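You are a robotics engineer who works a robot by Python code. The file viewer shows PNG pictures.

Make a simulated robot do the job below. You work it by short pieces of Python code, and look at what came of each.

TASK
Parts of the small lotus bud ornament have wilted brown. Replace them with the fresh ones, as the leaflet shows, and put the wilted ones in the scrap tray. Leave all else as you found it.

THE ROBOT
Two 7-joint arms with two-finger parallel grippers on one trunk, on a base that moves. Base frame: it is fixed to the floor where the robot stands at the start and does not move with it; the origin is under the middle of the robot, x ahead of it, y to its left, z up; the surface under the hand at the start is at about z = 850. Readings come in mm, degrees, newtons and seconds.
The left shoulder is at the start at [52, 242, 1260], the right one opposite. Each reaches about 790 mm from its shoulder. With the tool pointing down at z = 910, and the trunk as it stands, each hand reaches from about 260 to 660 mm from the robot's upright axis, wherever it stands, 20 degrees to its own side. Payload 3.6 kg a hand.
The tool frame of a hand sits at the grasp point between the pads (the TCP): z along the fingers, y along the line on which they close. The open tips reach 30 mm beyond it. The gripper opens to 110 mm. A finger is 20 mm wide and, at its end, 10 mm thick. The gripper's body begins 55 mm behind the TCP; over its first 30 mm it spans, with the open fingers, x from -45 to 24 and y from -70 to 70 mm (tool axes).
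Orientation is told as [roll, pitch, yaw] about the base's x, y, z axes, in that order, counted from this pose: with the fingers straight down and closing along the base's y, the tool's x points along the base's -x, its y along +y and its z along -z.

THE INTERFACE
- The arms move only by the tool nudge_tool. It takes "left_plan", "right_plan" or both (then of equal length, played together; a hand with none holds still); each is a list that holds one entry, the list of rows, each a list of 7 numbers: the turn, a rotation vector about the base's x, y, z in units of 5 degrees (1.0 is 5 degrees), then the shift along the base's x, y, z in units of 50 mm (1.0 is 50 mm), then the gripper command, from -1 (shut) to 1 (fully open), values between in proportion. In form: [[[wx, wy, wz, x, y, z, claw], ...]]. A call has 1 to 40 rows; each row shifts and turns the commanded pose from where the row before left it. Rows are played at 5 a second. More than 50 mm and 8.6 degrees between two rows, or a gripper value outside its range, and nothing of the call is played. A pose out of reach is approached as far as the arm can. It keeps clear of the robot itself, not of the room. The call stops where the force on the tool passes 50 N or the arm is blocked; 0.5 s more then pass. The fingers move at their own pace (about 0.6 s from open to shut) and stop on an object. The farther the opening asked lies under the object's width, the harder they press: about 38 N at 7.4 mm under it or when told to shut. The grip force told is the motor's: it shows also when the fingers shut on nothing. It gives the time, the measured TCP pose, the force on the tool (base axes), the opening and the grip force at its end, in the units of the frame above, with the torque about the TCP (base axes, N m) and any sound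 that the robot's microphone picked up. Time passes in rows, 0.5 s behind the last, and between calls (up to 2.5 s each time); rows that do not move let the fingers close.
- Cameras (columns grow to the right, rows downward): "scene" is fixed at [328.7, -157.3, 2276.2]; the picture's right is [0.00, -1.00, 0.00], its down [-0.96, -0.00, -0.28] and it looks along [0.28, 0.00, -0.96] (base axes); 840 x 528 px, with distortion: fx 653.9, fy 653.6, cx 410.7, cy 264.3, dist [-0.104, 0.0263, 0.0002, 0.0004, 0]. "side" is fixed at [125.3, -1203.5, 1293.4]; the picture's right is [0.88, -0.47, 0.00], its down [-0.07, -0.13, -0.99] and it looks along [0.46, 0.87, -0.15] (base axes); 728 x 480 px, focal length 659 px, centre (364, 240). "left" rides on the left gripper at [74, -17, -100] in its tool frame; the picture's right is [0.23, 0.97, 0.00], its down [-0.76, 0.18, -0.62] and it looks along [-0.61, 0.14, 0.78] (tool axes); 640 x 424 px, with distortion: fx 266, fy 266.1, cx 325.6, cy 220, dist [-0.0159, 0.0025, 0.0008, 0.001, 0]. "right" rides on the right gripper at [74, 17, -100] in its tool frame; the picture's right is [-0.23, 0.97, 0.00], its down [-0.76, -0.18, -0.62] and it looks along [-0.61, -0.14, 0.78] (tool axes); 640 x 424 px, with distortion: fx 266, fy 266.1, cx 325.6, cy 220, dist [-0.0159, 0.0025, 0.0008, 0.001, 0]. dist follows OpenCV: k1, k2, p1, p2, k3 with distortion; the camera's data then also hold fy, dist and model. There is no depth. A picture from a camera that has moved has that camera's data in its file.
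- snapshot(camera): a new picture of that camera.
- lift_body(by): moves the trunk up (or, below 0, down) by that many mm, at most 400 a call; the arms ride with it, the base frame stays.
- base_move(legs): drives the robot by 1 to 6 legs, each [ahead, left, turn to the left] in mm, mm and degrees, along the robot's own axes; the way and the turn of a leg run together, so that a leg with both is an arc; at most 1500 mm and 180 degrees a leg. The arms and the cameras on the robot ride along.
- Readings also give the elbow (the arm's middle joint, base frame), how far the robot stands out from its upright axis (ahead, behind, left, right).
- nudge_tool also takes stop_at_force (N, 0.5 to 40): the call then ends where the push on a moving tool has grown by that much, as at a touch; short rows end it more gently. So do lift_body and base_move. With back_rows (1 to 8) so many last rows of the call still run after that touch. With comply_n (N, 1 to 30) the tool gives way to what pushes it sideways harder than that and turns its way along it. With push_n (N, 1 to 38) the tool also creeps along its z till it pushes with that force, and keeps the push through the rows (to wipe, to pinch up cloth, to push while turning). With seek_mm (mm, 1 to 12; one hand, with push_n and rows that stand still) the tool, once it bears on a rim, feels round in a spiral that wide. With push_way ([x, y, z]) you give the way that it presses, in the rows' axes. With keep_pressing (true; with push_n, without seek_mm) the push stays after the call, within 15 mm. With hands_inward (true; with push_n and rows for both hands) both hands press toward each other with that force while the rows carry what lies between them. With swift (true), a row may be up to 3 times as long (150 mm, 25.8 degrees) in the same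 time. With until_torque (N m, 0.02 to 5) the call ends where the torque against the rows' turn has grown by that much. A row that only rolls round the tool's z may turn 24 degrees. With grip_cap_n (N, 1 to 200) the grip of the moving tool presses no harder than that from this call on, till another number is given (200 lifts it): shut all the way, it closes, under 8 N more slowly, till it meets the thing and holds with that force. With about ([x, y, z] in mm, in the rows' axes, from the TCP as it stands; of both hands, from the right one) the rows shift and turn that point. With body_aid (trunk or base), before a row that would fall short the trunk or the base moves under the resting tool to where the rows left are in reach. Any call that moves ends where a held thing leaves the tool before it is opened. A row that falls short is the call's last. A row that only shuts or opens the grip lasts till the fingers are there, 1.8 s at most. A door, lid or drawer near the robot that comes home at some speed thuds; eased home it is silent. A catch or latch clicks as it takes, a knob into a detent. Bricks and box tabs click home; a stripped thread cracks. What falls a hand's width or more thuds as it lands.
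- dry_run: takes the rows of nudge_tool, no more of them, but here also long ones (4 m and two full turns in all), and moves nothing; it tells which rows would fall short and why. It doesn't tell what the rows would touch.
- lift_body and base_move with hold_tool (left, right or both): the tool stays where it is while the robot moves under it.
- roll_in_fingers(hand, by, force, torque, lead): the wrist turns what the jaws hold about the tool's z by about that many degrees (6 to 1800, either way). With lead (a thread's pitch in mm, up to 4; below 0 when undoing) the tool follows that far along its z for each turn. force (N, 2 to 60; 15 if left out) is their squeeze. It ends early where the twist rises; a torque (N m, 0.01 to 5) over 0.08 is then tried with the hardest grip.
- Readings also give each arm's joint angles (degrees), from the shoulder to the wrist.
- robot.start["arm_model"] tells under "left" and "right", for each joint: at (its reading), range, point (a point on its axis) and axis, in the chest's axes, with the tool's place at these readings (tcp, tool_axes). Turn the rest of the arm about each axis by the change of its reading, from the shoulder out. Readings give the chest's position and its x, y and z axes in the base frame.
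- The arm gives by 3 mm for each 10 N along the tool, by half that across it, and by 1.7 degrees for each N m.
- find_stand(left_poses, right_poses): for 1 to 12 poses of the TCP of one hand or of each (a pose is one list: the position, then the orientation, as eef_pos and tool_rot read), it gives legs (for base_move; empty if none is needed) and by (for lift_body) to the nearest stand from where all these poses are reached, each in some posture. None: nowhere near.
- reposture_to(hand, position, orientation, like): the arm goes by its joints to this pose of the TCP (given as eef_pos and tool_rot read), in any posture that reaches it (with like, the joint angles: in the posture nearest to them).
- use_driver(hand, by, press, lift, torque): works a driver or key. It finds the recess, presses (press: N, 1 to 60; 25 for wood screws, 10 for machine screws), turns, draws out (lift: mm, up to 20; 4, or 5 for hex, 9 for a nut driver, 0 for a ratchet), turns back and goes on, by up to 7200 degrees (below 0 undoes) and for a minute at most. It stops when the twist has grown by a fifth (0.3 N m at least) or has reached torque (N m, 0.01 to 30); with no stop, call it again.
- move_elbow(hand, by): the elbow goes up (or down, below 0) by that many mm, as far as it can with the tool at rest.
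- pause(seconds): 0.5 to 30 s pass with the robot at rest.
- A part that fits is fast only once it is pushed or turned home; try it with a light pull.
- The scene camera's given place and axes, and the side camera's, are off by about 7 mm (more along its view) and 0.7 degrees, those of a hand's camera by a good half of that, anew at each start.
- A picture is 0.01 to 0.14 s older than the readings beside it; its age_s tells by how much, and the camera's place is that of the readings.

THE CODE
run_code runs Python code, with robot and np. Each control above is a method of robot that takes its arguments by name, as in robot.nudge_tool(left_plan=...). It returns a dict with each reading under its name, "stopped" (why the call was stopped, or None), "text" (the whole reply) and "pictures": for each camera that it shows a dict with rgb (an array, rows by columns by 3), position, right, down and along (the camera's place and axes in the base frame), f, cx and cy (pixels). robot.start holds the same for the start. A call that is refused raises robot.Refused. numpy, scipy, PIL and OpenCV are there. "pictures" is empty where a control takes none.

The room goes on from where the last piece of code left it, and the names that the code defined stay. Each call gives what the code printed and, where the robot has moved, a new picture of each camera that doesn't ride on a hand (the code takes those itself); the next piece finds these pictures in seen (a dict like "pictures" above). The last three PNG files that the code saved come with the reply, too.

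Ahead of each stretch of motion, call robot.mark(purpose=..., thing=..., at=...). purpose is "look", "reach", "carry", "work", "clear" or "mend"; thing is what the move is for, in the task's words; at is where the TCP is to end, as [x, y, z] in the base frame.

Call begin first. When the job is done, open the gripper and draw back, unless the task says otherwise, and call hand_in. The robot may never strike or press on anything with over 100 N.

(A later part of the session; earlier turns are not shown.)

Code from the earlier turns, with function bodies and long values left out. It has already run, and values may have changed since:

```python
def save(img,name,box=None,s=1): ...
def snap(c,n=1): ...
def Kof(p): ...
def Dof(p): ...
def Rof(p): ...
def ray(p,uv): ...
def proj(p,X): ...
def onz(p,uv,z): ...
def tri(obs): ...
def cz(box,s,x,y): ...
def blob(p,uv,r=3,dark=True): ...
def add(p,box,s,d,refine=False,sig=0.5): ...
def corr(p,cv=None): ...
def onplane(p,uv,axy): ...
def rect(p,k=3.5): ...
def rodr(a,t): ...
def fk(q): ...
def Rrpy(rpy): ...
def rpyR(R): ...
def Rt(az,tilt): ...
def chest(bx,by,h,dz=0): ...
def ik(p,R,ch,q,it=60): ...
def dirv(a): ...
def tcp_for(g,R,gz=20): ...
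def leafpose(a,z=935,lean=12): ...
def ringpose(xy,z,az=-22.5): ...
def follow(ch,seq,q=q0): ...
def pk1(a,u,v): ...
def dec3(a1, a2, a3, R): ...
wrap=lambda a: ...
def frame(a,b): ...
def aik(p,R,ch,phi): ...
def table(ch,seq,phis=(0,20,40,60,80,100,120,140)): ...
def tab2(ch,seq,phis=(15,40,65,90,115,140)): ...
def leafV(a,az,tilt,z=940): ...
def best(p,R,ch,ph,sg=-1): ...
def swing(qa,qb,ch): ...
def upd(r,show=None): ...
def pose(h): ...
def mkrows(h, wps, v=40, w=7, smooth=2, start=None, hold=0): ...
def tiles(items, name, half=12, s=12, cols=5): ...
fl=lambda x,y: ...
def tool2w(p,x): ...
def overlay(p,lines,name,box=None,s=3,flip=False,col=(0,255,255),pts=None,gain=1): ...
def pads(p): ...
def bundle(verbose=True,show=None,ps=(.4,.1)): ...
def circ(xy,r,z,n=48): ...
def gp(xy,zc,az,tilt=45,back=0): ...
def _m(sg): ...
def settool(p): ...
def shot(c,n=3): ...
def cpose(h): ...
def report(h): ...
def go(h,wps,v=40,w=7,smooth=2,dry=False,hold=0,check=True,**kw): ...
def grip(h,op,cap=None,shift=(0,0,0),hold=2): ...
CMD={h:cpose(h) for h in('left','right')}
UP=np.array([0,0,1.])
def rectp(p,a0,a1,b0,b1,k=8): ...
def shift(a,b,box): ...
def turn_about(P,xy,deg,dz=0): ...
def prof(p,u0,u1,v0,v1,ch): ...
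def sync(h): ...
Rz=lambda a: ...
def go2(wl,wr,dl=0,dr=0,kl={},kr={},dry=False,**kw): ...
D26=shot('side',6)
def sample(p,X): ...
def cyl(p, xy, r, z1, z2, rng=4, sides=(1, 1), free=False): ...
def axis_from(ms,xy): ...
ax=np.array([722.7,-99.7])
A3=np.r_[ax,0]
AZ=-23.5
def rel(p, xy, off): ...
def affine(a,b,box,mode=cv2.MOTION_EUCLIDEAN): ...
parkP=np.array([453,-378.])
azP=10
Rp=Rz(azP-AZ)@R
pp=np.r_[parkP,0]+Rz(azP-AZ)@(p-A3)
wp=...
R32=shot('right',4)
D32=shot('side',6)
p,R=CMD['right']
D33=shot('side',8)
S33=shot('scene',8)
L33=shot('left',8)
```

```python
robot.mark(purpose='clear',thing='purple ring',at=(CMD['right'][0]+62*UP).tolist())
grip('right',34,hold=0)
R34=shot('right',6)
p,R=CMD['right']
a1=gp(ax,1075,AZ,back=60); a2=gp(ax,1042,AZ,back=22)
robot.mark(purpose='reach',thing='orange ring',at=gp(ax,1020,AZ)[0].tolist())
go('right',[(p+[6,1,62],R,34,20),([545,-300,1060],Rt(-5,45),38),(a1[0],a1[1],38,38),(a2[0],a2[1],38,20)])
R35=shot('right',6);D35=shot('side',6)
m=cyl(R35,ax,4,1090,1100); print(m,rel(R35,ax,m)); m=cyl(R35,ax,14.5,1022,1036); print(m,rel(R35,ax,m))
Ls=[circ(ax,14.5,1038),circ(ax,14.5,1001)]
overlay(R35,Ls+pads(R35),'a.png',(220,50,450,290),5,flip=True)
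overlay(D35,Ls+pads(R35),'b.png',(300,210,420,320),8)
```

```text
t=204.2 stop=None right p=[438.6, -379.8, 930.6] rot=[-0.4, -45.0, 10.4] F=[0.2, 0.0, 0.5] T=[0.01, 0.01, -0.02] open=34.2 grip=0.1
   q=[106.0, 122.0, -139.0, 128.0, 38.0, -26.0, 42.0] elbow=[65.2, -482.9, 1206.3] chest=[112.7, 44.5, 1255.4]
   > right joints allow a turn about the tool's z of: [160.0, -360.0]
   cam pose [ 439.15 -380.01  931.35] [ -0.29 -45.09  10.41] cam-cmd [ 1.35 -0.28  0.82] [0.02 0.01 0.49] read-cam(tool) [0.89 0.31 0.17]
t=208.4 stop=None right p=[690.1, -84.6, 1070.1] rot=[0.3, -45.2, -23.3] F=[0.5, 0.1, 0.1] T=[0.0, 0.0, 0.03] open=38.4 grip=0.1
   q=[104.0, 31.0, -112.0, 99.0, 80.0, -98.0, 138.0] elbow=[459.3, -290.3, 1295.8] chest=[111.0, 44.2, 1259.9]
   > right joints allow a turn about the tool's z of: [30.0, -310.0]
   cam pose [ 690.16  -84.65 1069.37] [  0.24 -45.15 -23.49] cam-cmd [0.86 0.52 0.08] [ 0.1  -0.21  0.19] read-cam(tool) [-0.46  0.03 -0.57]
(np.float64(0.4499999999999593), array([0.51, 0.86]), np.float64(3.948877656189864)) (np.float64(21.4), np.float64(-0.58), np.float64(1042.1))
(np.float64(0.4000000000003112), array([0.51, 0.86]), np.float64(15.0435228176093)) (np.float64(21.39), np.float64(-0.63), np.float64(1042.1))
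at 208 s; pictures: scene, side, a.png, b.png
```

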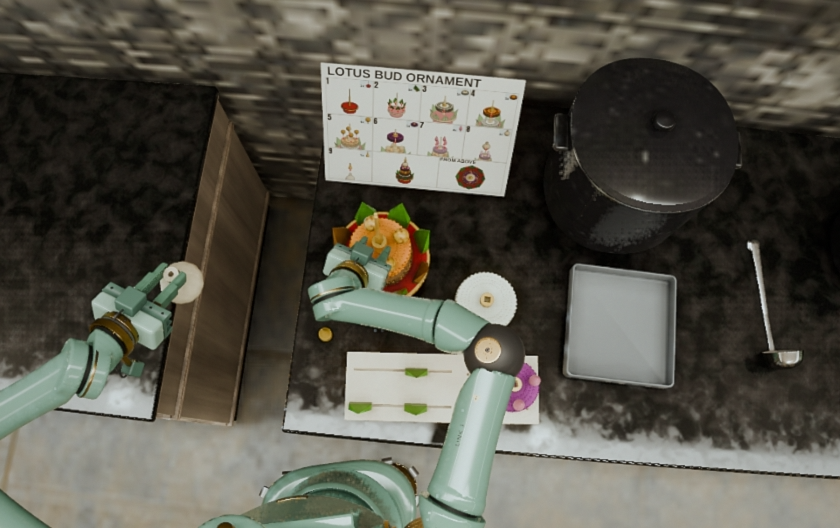

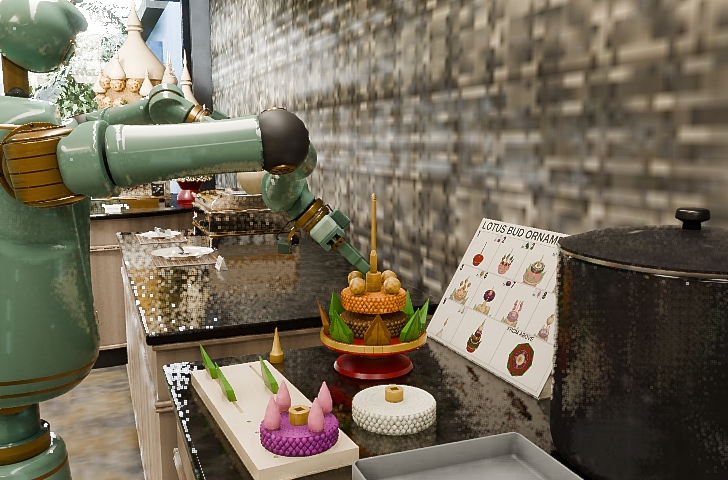

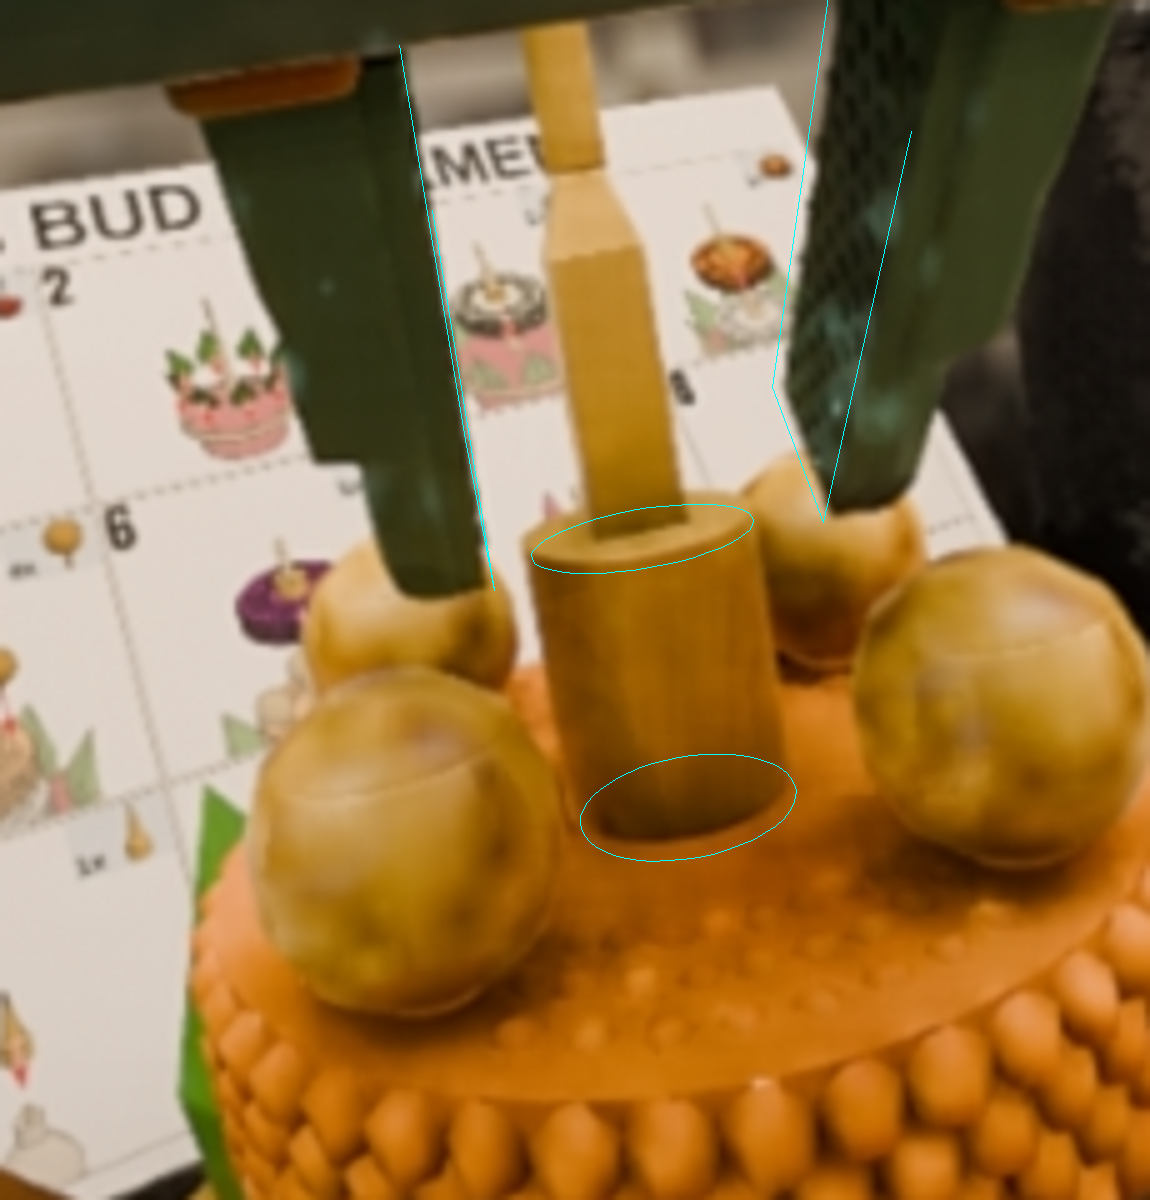

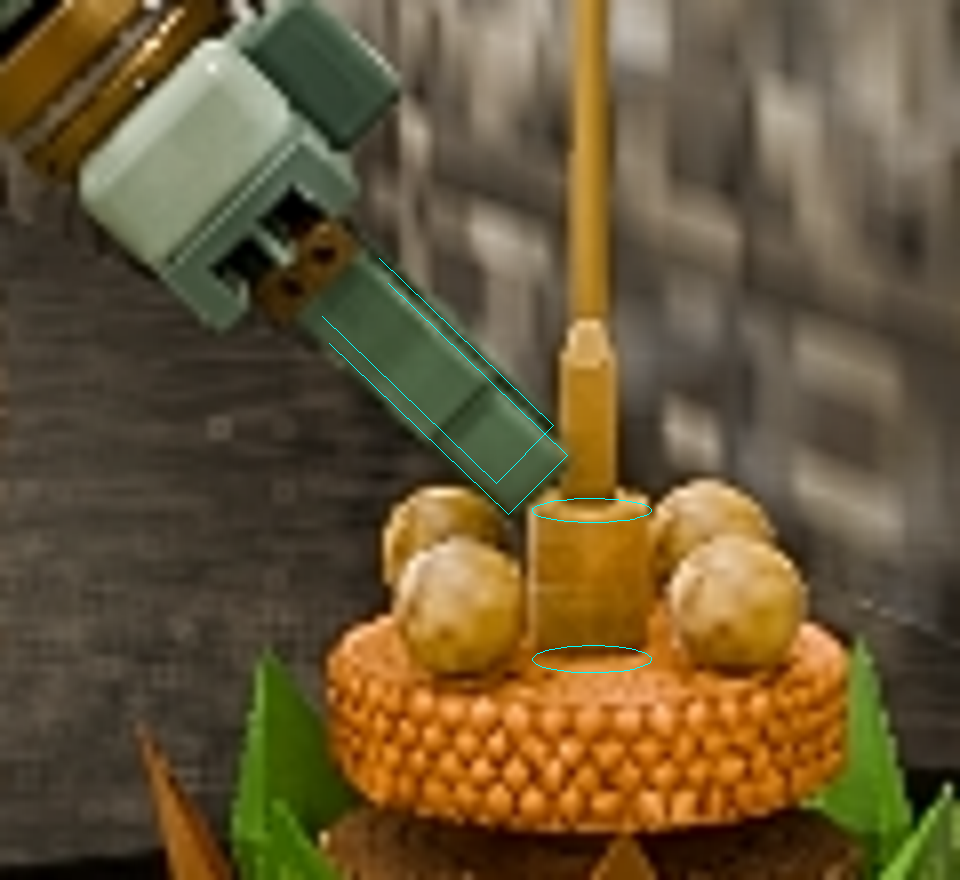

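```python
def step(h,ahead=0,left=0,up=0):
    p,R=CMD[h]; y=R[:,1].copy(); y[2]=0; y/=np.linalg.norm(y); f=np.array([y[1],-y[0],0]); return p+ahead*f+left*y+up*UP,R
g=step('right',21.6,-0.6,-22)
go('right',[(g[0],g[1],38)],v=12,smooth=1)
R36=shot('right',6)
m=cyl(R36,ax,14.5,1008,1018); print(m,rel(R36,ax,m)); o=rel(R36,ax,m)
y=CMD['right'][1][:,1]
grip('right',0,22,shift=tuple(np.clip(o[1],-1.5,1.5)*y*[1,1,0]) if abs(o[1])>0.4 else (0,0,0))
R37=shot('right',6);D37=shot('side',6)
print(affine(D35,D37,(338,292,410,315)))
overlay(R37,Ls,'a.png',(200,20,470,290),4,flip=True)
overlay(D37,Ls+pads(R37),'b.png',(300,210,420,320),8)
```

```text
t=209.7 stop=None right p=[709.2, -94.4, 1047.2] rot=[0.4, -45.2, -23.3] F=[0.4, -0.6, -0.6] T=[0.01, -0.01, 0.04] open=38.4 grip=0.0
   q=[101.0, 31.0, -112.0, 94.0, 75.0, -93.0, 134.0] elbow=[461.9, -288.2, 1275.4] chest=[111.2, 44.4, 1259.9]
   > right joints allow a turn about the tool's z of: [40.0, -310.0]
   cam pose [ 709.29  -94.47 1048.02] [  0.38 -45.24 -23.5 ] cam-cmd [ 0.43 -0.13  0.73] [ 0.15 -0.32  0.27] read-cam(tool) [0.67 0.02 0.5 ]
(np.float64(0.050000000000306244), array([0.52, 0.85]), np.float64(14.975971472758996)) (np.float64(-0.15), np.float64(0.4), np.float64(1020.8))
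t=210.8 stop=None right p=[708.7, -92.8, 1047.1] rot=[0.1, -45.1, -23.2] F=[1.4, 2.6, -0.1] T=[0.0, -0.02, 0.04] open=29.1 grip=22.2
   q=[101.0, 31.0, -112.0, 94.0, 76.0, -93.0, 134.0] elbow=[461.9, -288.2, 1275.4] chest=[111.5, 44.7, 1259.9]
   > right joints allow a turn about the tool's z of: [40.0, -310.0]
   cam pose [ 709.85  -93.91 1047.56] [  0.16 -45.09 -23.24] cam-cmd [0.98 0.43 0.26] [ 0.07 -0.13  0.38] read-cam(tool) [ 1.38  0.56 -0.73]
(array([-0.36,  0.09]), -0.05, 0.951)
at 211 s; pictures: scene, side, a.png, b.png
```

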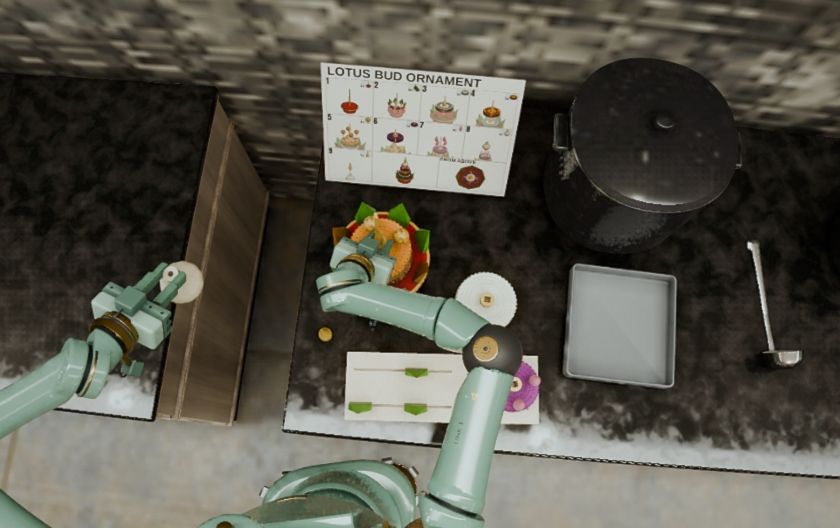

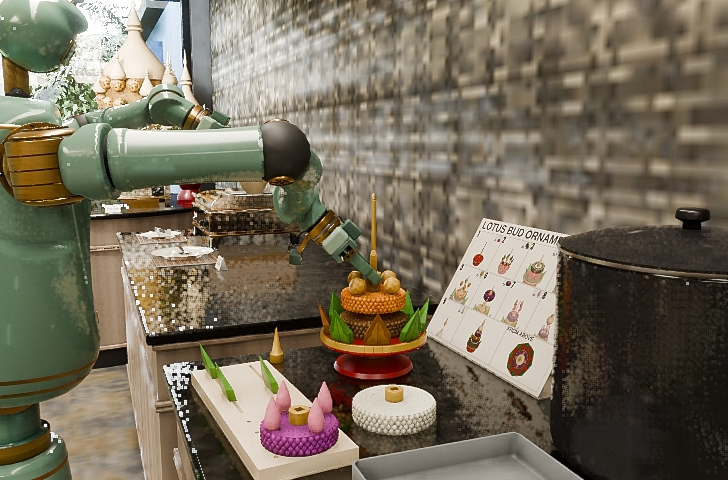

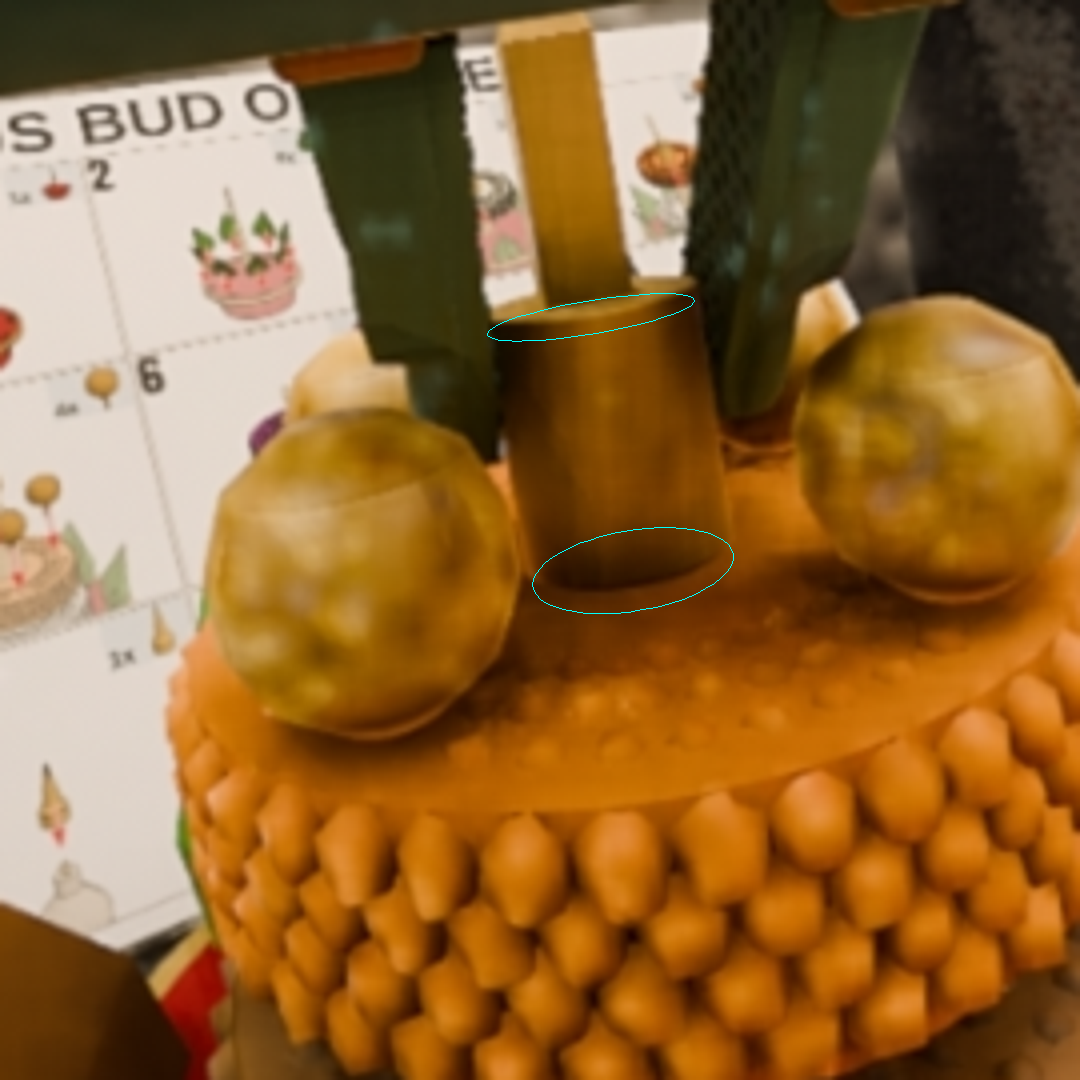

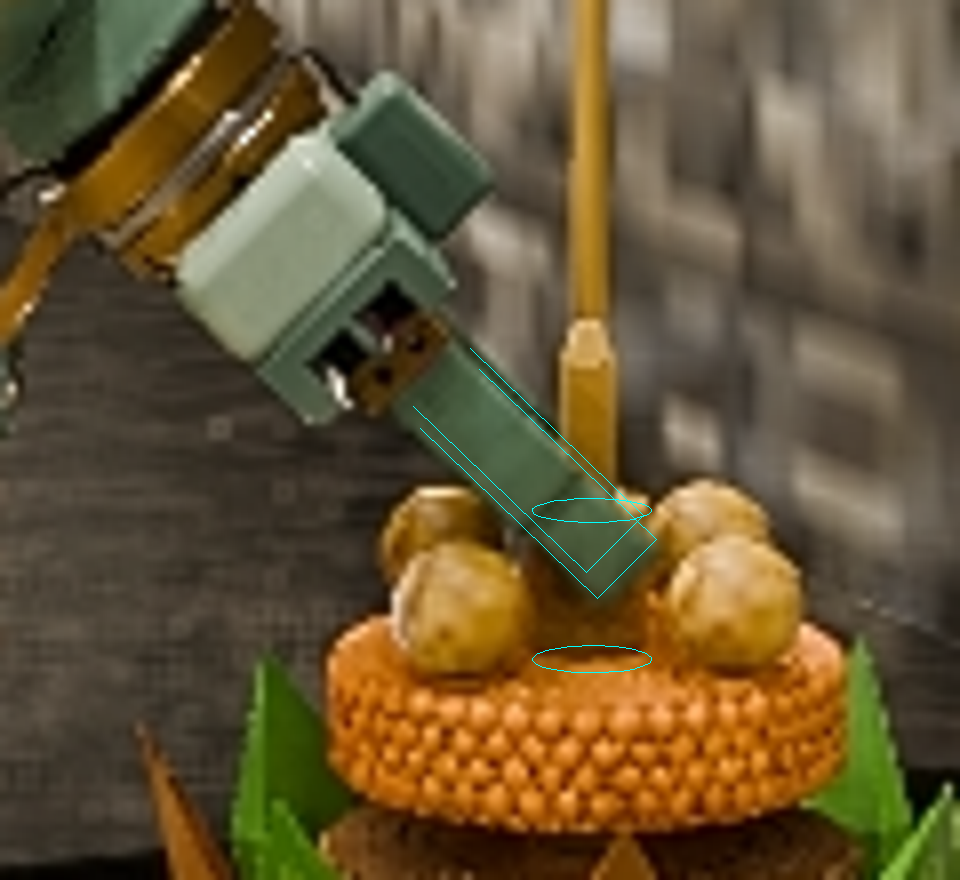

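```python
p,R=step('right',0,0.7,0); ORA0=(p.copy(),R.copy()); ORA0m=[cpose('right'),pose('right')]
parkO=np.array([800,-335.]); pp=np.r_[parkO,0]+(p-A3); pp[2]=849.7+74.4
wp=[(p+10*UP,R,0,5),(p+120*UP,R,0,14),(p+250*UP,R,0,20),([755,-215,1285],R,0,32),(pp+[0,5,190],R,0,40),(pp+[0,0,40],R,0,38),(pp+5*UP,R,0,15)]
robot.mark(purpose='carry',thing='orange ring',at=pp.tolist())
go('right',wp,smooth=2)
p,R=CMD['right']
go('right',[(p-10*UP,R)],v=1.5,smooth=0,stop_at_force=3)
sync('right'); OPARK=(CMD['right'][0].copy(),CMD['right'][1].copy())
R38=shot('right',4);D38=shot('side',6);S38=shot('scene',6)
print(shift(D26,D38,(330,335,428,378)))
save(R38['rgb'][::-1,::-1],'a.png',None,2)
save(D38['rgb'],'b.png',(300,180,560,450),4)
```

```text
t=218.0 stop=None right p=[788.5, -330.3, 927.0] rot=[0.1, -45.1, -23.2] F=[0.0, 0.8, -1.6] T=[0.04, -0.02, 0.01] open=29.1 grip=22.1
   q=[82.0, 46.0, -107.0, 63.0, 54.0, -49.0, 96.0] elbow=[420.0, -360.3, 1194.8] chest=[111.5, 44.1, 1259.5]
   > right joints allow a turn about the tool's z of: [90.0, -280.0]
   cam pose [ 787.06 -329.83  927.76] [  0.28 -45.01 -23.3 ] cam-cmd [ 0.61 -0.83 -1.34] [ 0.18 -0.09  0.4 ] read-cam(tool) [-0.53  0.13  1.6 ]
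t=219.9 stop=stopped in row 7 (right hand): the force on the tool changed by as much as was asked; the commanded pose now lies on the row's line, as far along as the tool got right p=[786.3, -329.3, 922.9] rot=[0.0, -45.2, -23.1] F=[-0.1, 0.2, 0.7] T=[-0.06, -0.03, 0.0] open=29.1 grip=22.2
   q=[81.0, 46.0, -107.0, 62.0, 53.0, -48.0, 96.0] elbow=[418.9, -361.5, 1192.2] chest=[111.3, 44.3, 1259.5]
   > right joints allow a turn about the tool's z of: [90.0, -280.0]
   > stopped in row 7 (right hand): the force on the tool changed by as much as was asked; the commanded pose now lies on the row's line, as far along as the tool got
   cam pose [ 786.49 -330.53  922.57] [  0.17 -45.15 -23.3 ] cam-cmd [0. 0. 0.] [0. 0. 0.] read-cam(tool) [ 0.24  1.05 -0.7 ]
(array([-0.08,  0.03], dtype=float32), 0.928)
at 220 s; pictures: scene, side, a.png, b.png
```

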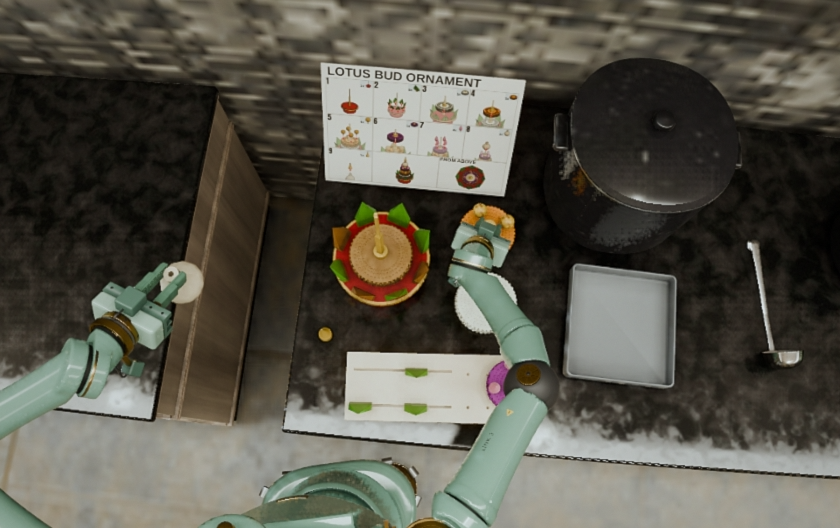

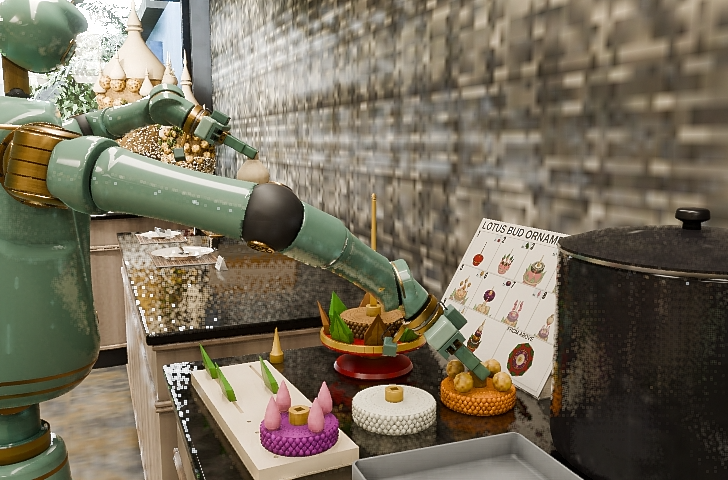

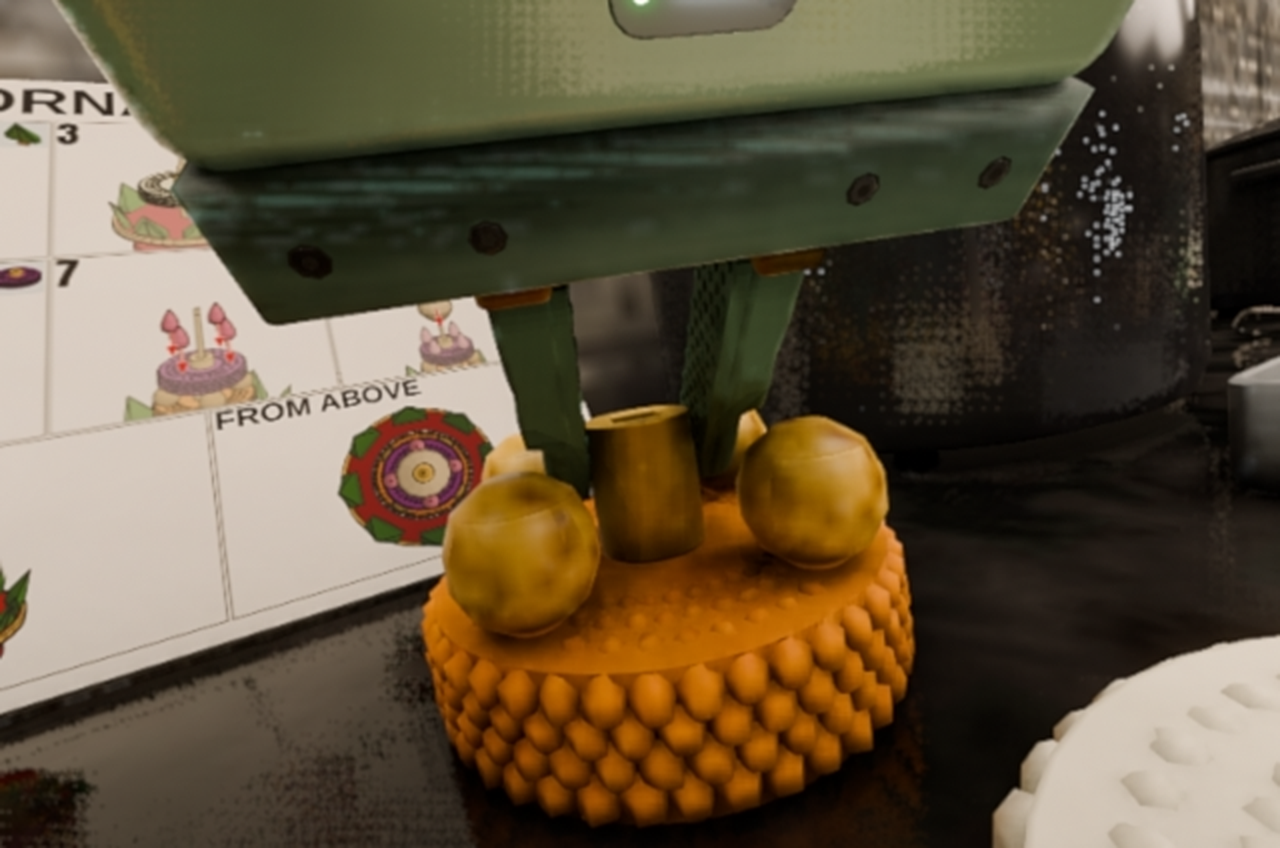

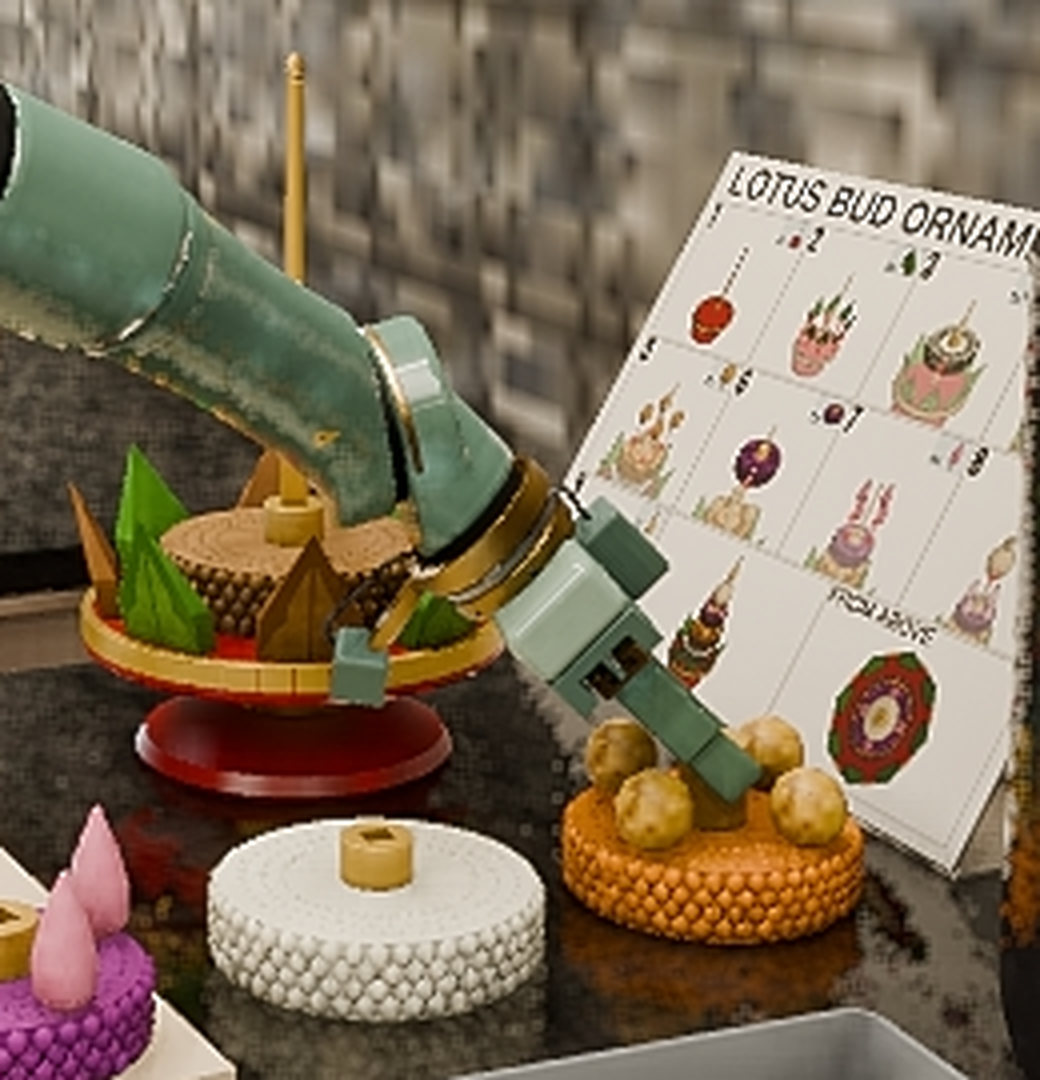

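```python
robot.mark(purpose='clear',thing='orange ring',at=step('right',-35,0,50)[0].tolist())
grip('right',38,hold=0)
R39=shot('right',6)
g=step('right',-35,0,50)
a1=gp(ax,1025,AZ,back=60); a2=gp(ax,980,AZ,back=22)
robot.mark(purpose='reach',thing='wilted ring',at=gp(ax,957,AZ)[0].tolist())
go('right',[(g[0],g[1],38,22),([665,-215,1070],Rt(AZ,45),38),(a1[0],a1[1],38,35),(a2[0],a2[1],38,20)])
R40=shot('right',6);D40=shot('side',6)
m=cyl(R40,ax,14.5,960,971); print(m,rel(R40,ax,m))
Ls=[circ(ax,14.5,973),circ(ax,14.5,955)]
overlay(R40,Ls+pads(R40),'a.png',(120,0,520,300),3.5,flip=True)
overlay(D40,Ls+pads(R40),'b.png',(270,230,440,370),6)
```

```text
t=220.5 stop=None right p=[787.8, -331.3, 922.2] rot=[0.2, -45.1, -23.2] F=[0.7, -0.5, -0.2] T=[0.02, 0.0, -0.03] open=38.0 grip=0.0
   q=[81.0, 45.0, -107.0, 62.0, 53.0, -48.0, 96.0] elbow=[421.5, -359.9, 1189.7] chest=[111.3, 44.2, 1259.5]
   > right joints allow a turn about the tool's z of: [90.0, -280.0]
   cam pose [ 786.65 -331.53  922.44] [  0.21 -45.04 -23.35] cam-cmd [ 0.25 -1.62 -0.3 ] [ 0.13  0.09 -0.06] read-cam(tool) [-0.51  0.67  0.85]
t=224.4 stop=None right p=[689.8, -85.5, 1007.5] rot=[0.0, -44.8, -23.5] F=[0.2, 0.0, 0.8] T=[0.03, -0.03, 0.0] open=38.0 grip=0.0
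   q=[90.0, 31.0, -104.0, 95.0, 70.0, -100.0, 138.0] elbow=[461.3, -287.0, 1231.0] chest=[110.4, 43.5, 1262.0]
   > right joints allow a turn about the tool's z of: [40.0, -320.0]
   cam pose [ 689.27  -84.97 1007.74] [ -0.09 -44.83 -23.57] cam-cmd [-0.03  0.2   0.45] [ 0.01  0.18 -0.13] read-cam(tool) [-0.33 -0.27  0.66]
(np.float64(0.20000000000030838), array([0.51, 0.86]), np.float64(14.844605255677472)) (np.float64(22.21), np.float64(0.14), np.float64(980.4))
at 224 s; pictures: scene, side, a.png, b.png
```

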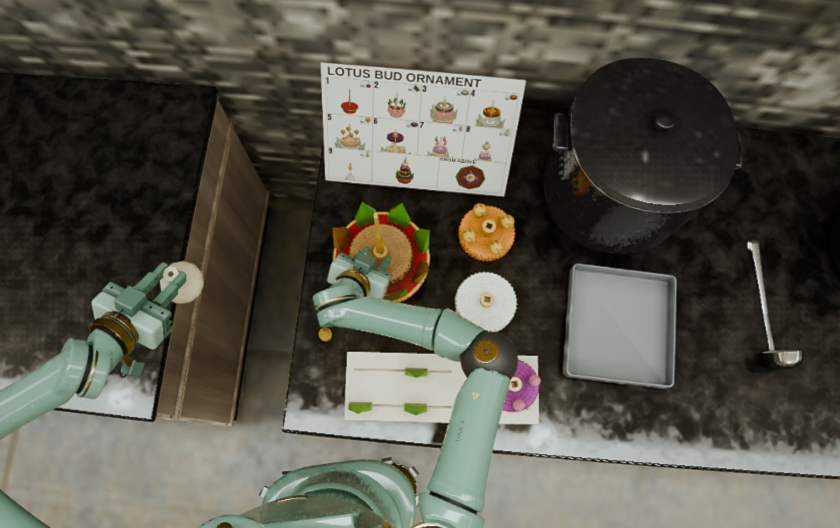

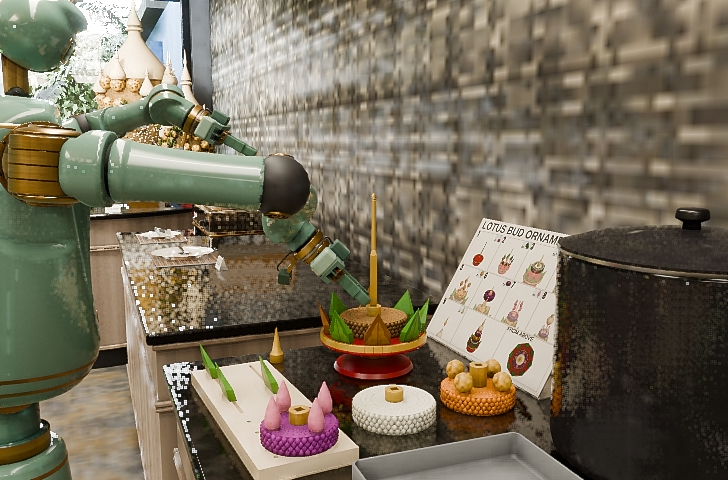

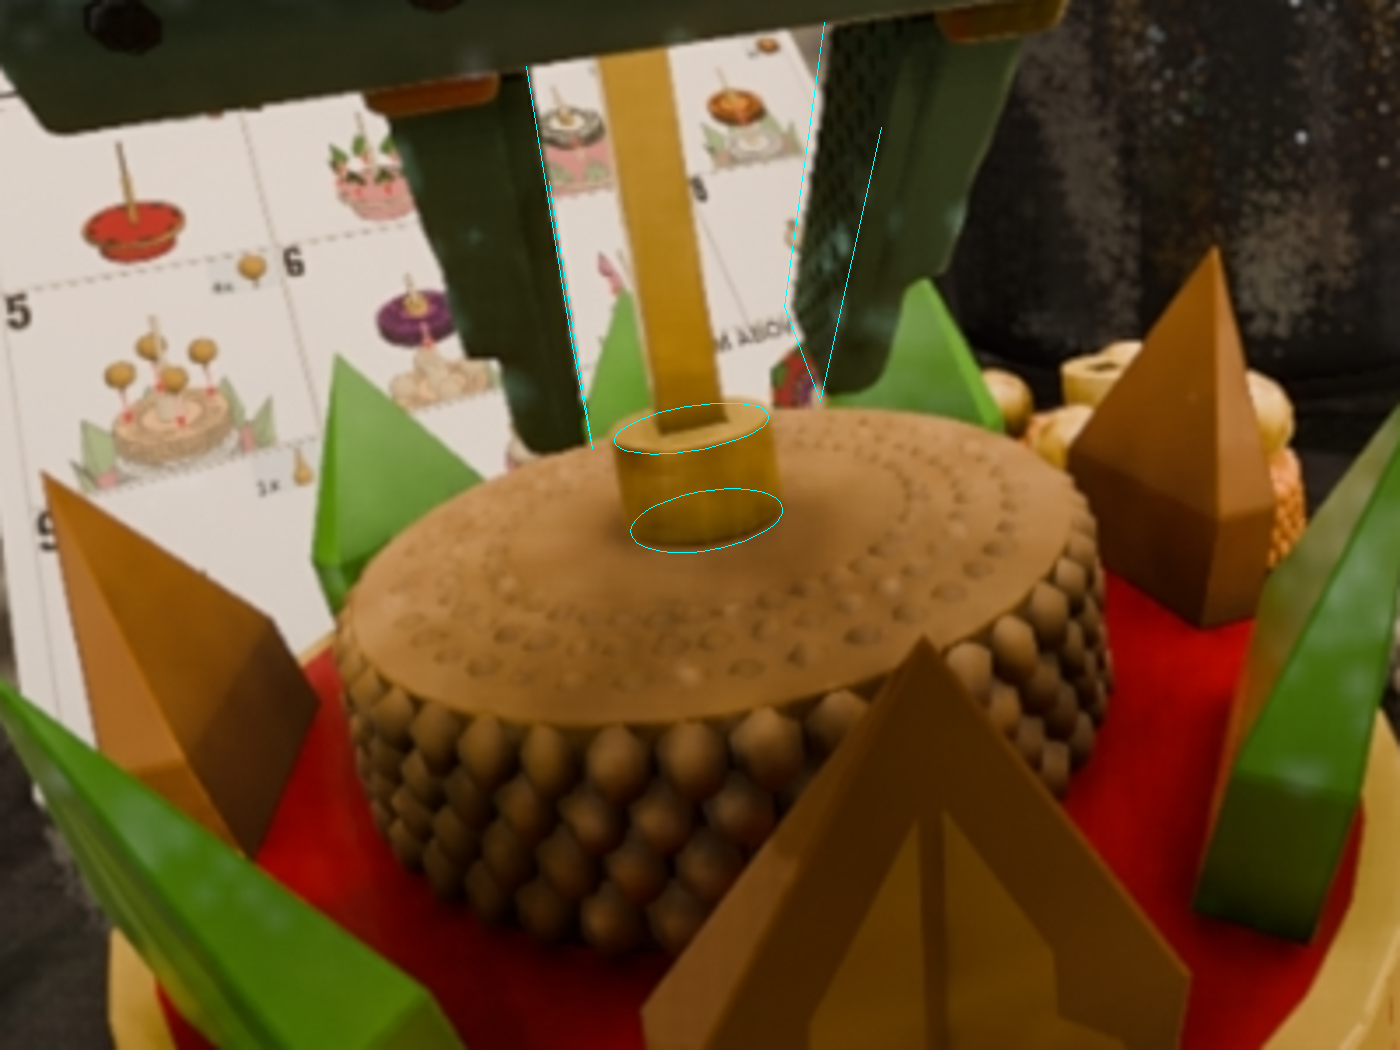

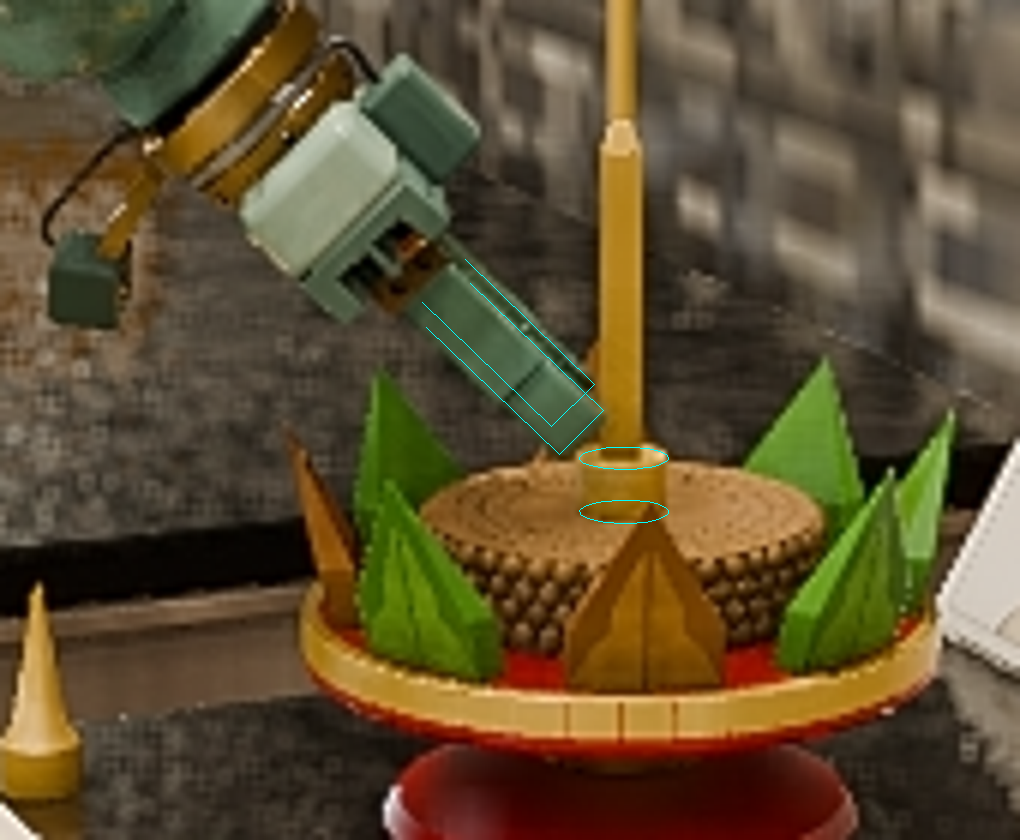

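```python
g=step('right',22.4,0.5,-22)
go('right',[(g[0],g[1],38)],v=12,smooth=1)
R41=shot('right',6)
m=cyl(R41,ax,14.5,962,971); print(m,rel(R41,ax,m))
grip('right',0,22)
R42=shot('right',6);D42=shot('side',6)
overlay(R42,Ls,'a.png',(120,0,520,300),3.5,flip=True)
overlay(D42,Ls+pads(R42),'b.png',(270,230,440,370),6)
Sc,Dc=corr(S38),corr(D42)
print([tri([(Sc,a),(Dc,b)]) for a,b in [((571.5,265),(513,433)),((563.5,375),(354,462))]])
for v in [(571,264),(677,274),(674,388),(563,376)]: print(onz(Sc,v,893))
```

```text
t=225.5 stop=None right p=[710.8, -93.8, 984.6] rot=[-0.1, -44.9, -23.4] F=[-0.7, -0.1, -0.5] T=[0.03, -0.02, 0.0] open=38.0 grip=0.1
   q=[87.0, 30.0, -104.0, 88.0, 66.0, -94.0, 133.0] elbow=[460.4, -282.8, 1216.5] chest=[110.3, 43.6, 1262.0]
   > right joints allow a turn about the tool's z of: [40.0, -310.0]
   cam pose [710.6  -93.81 984.86] [  0.03 -44.81 -23.63] cam-cmd [ 0.56 -0.16 -0.43] [ 0.09  0.17 -0.11] read-cam(tool) [0.06 0.09 0.32]
(np.float64(-0.04999999999969518), array([0.53, 0.85]), np.float64(14.87558302289654)) (np.float64(-0.89), np.float64(-0.61), np.float64(957.5))
t=226.8 stop=None right p=[710.7, -93.4, 984.8] rot=[-0.1, -44.9, -23.5] F=[0.3, -0.1, 1.0] T=[0.04, 0.07, -0.02] open=28.9 grip=22.2
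   q=[87.0, 30.0, -104.0, 88.0, 66.0, -94.0, 133.0] elbow=[461.2, -282.4, 1215.4] chest=[110.1, 43.5, 1262.1]
   > right joints allow a turn about the tool's z of: [40.0, -310.0]
   cam pose [710.53 -93.4  984.98] [  0.03 -44.77 -23.68] cam-cmd [ 0.49  0.25 -0.32] [ 0.11  0.21 -0.16] read-cam(tool) [0.01 0.07 0.24]
[(array([ 717.09, -522.58,  883.82]), [0.4, 0.4]), (array([ 476.62, -492.03,  883.56]), [4.2, 4.2])]
[ 716.44 -518.96  893.  ]
[ 694.22 -758.45  893.  ]
[ 442.16 -726.18  893.  ]
[ 469.53 -486.9   893.  ]
at 227 s; pictures: scene, side, a.png, b.png
```

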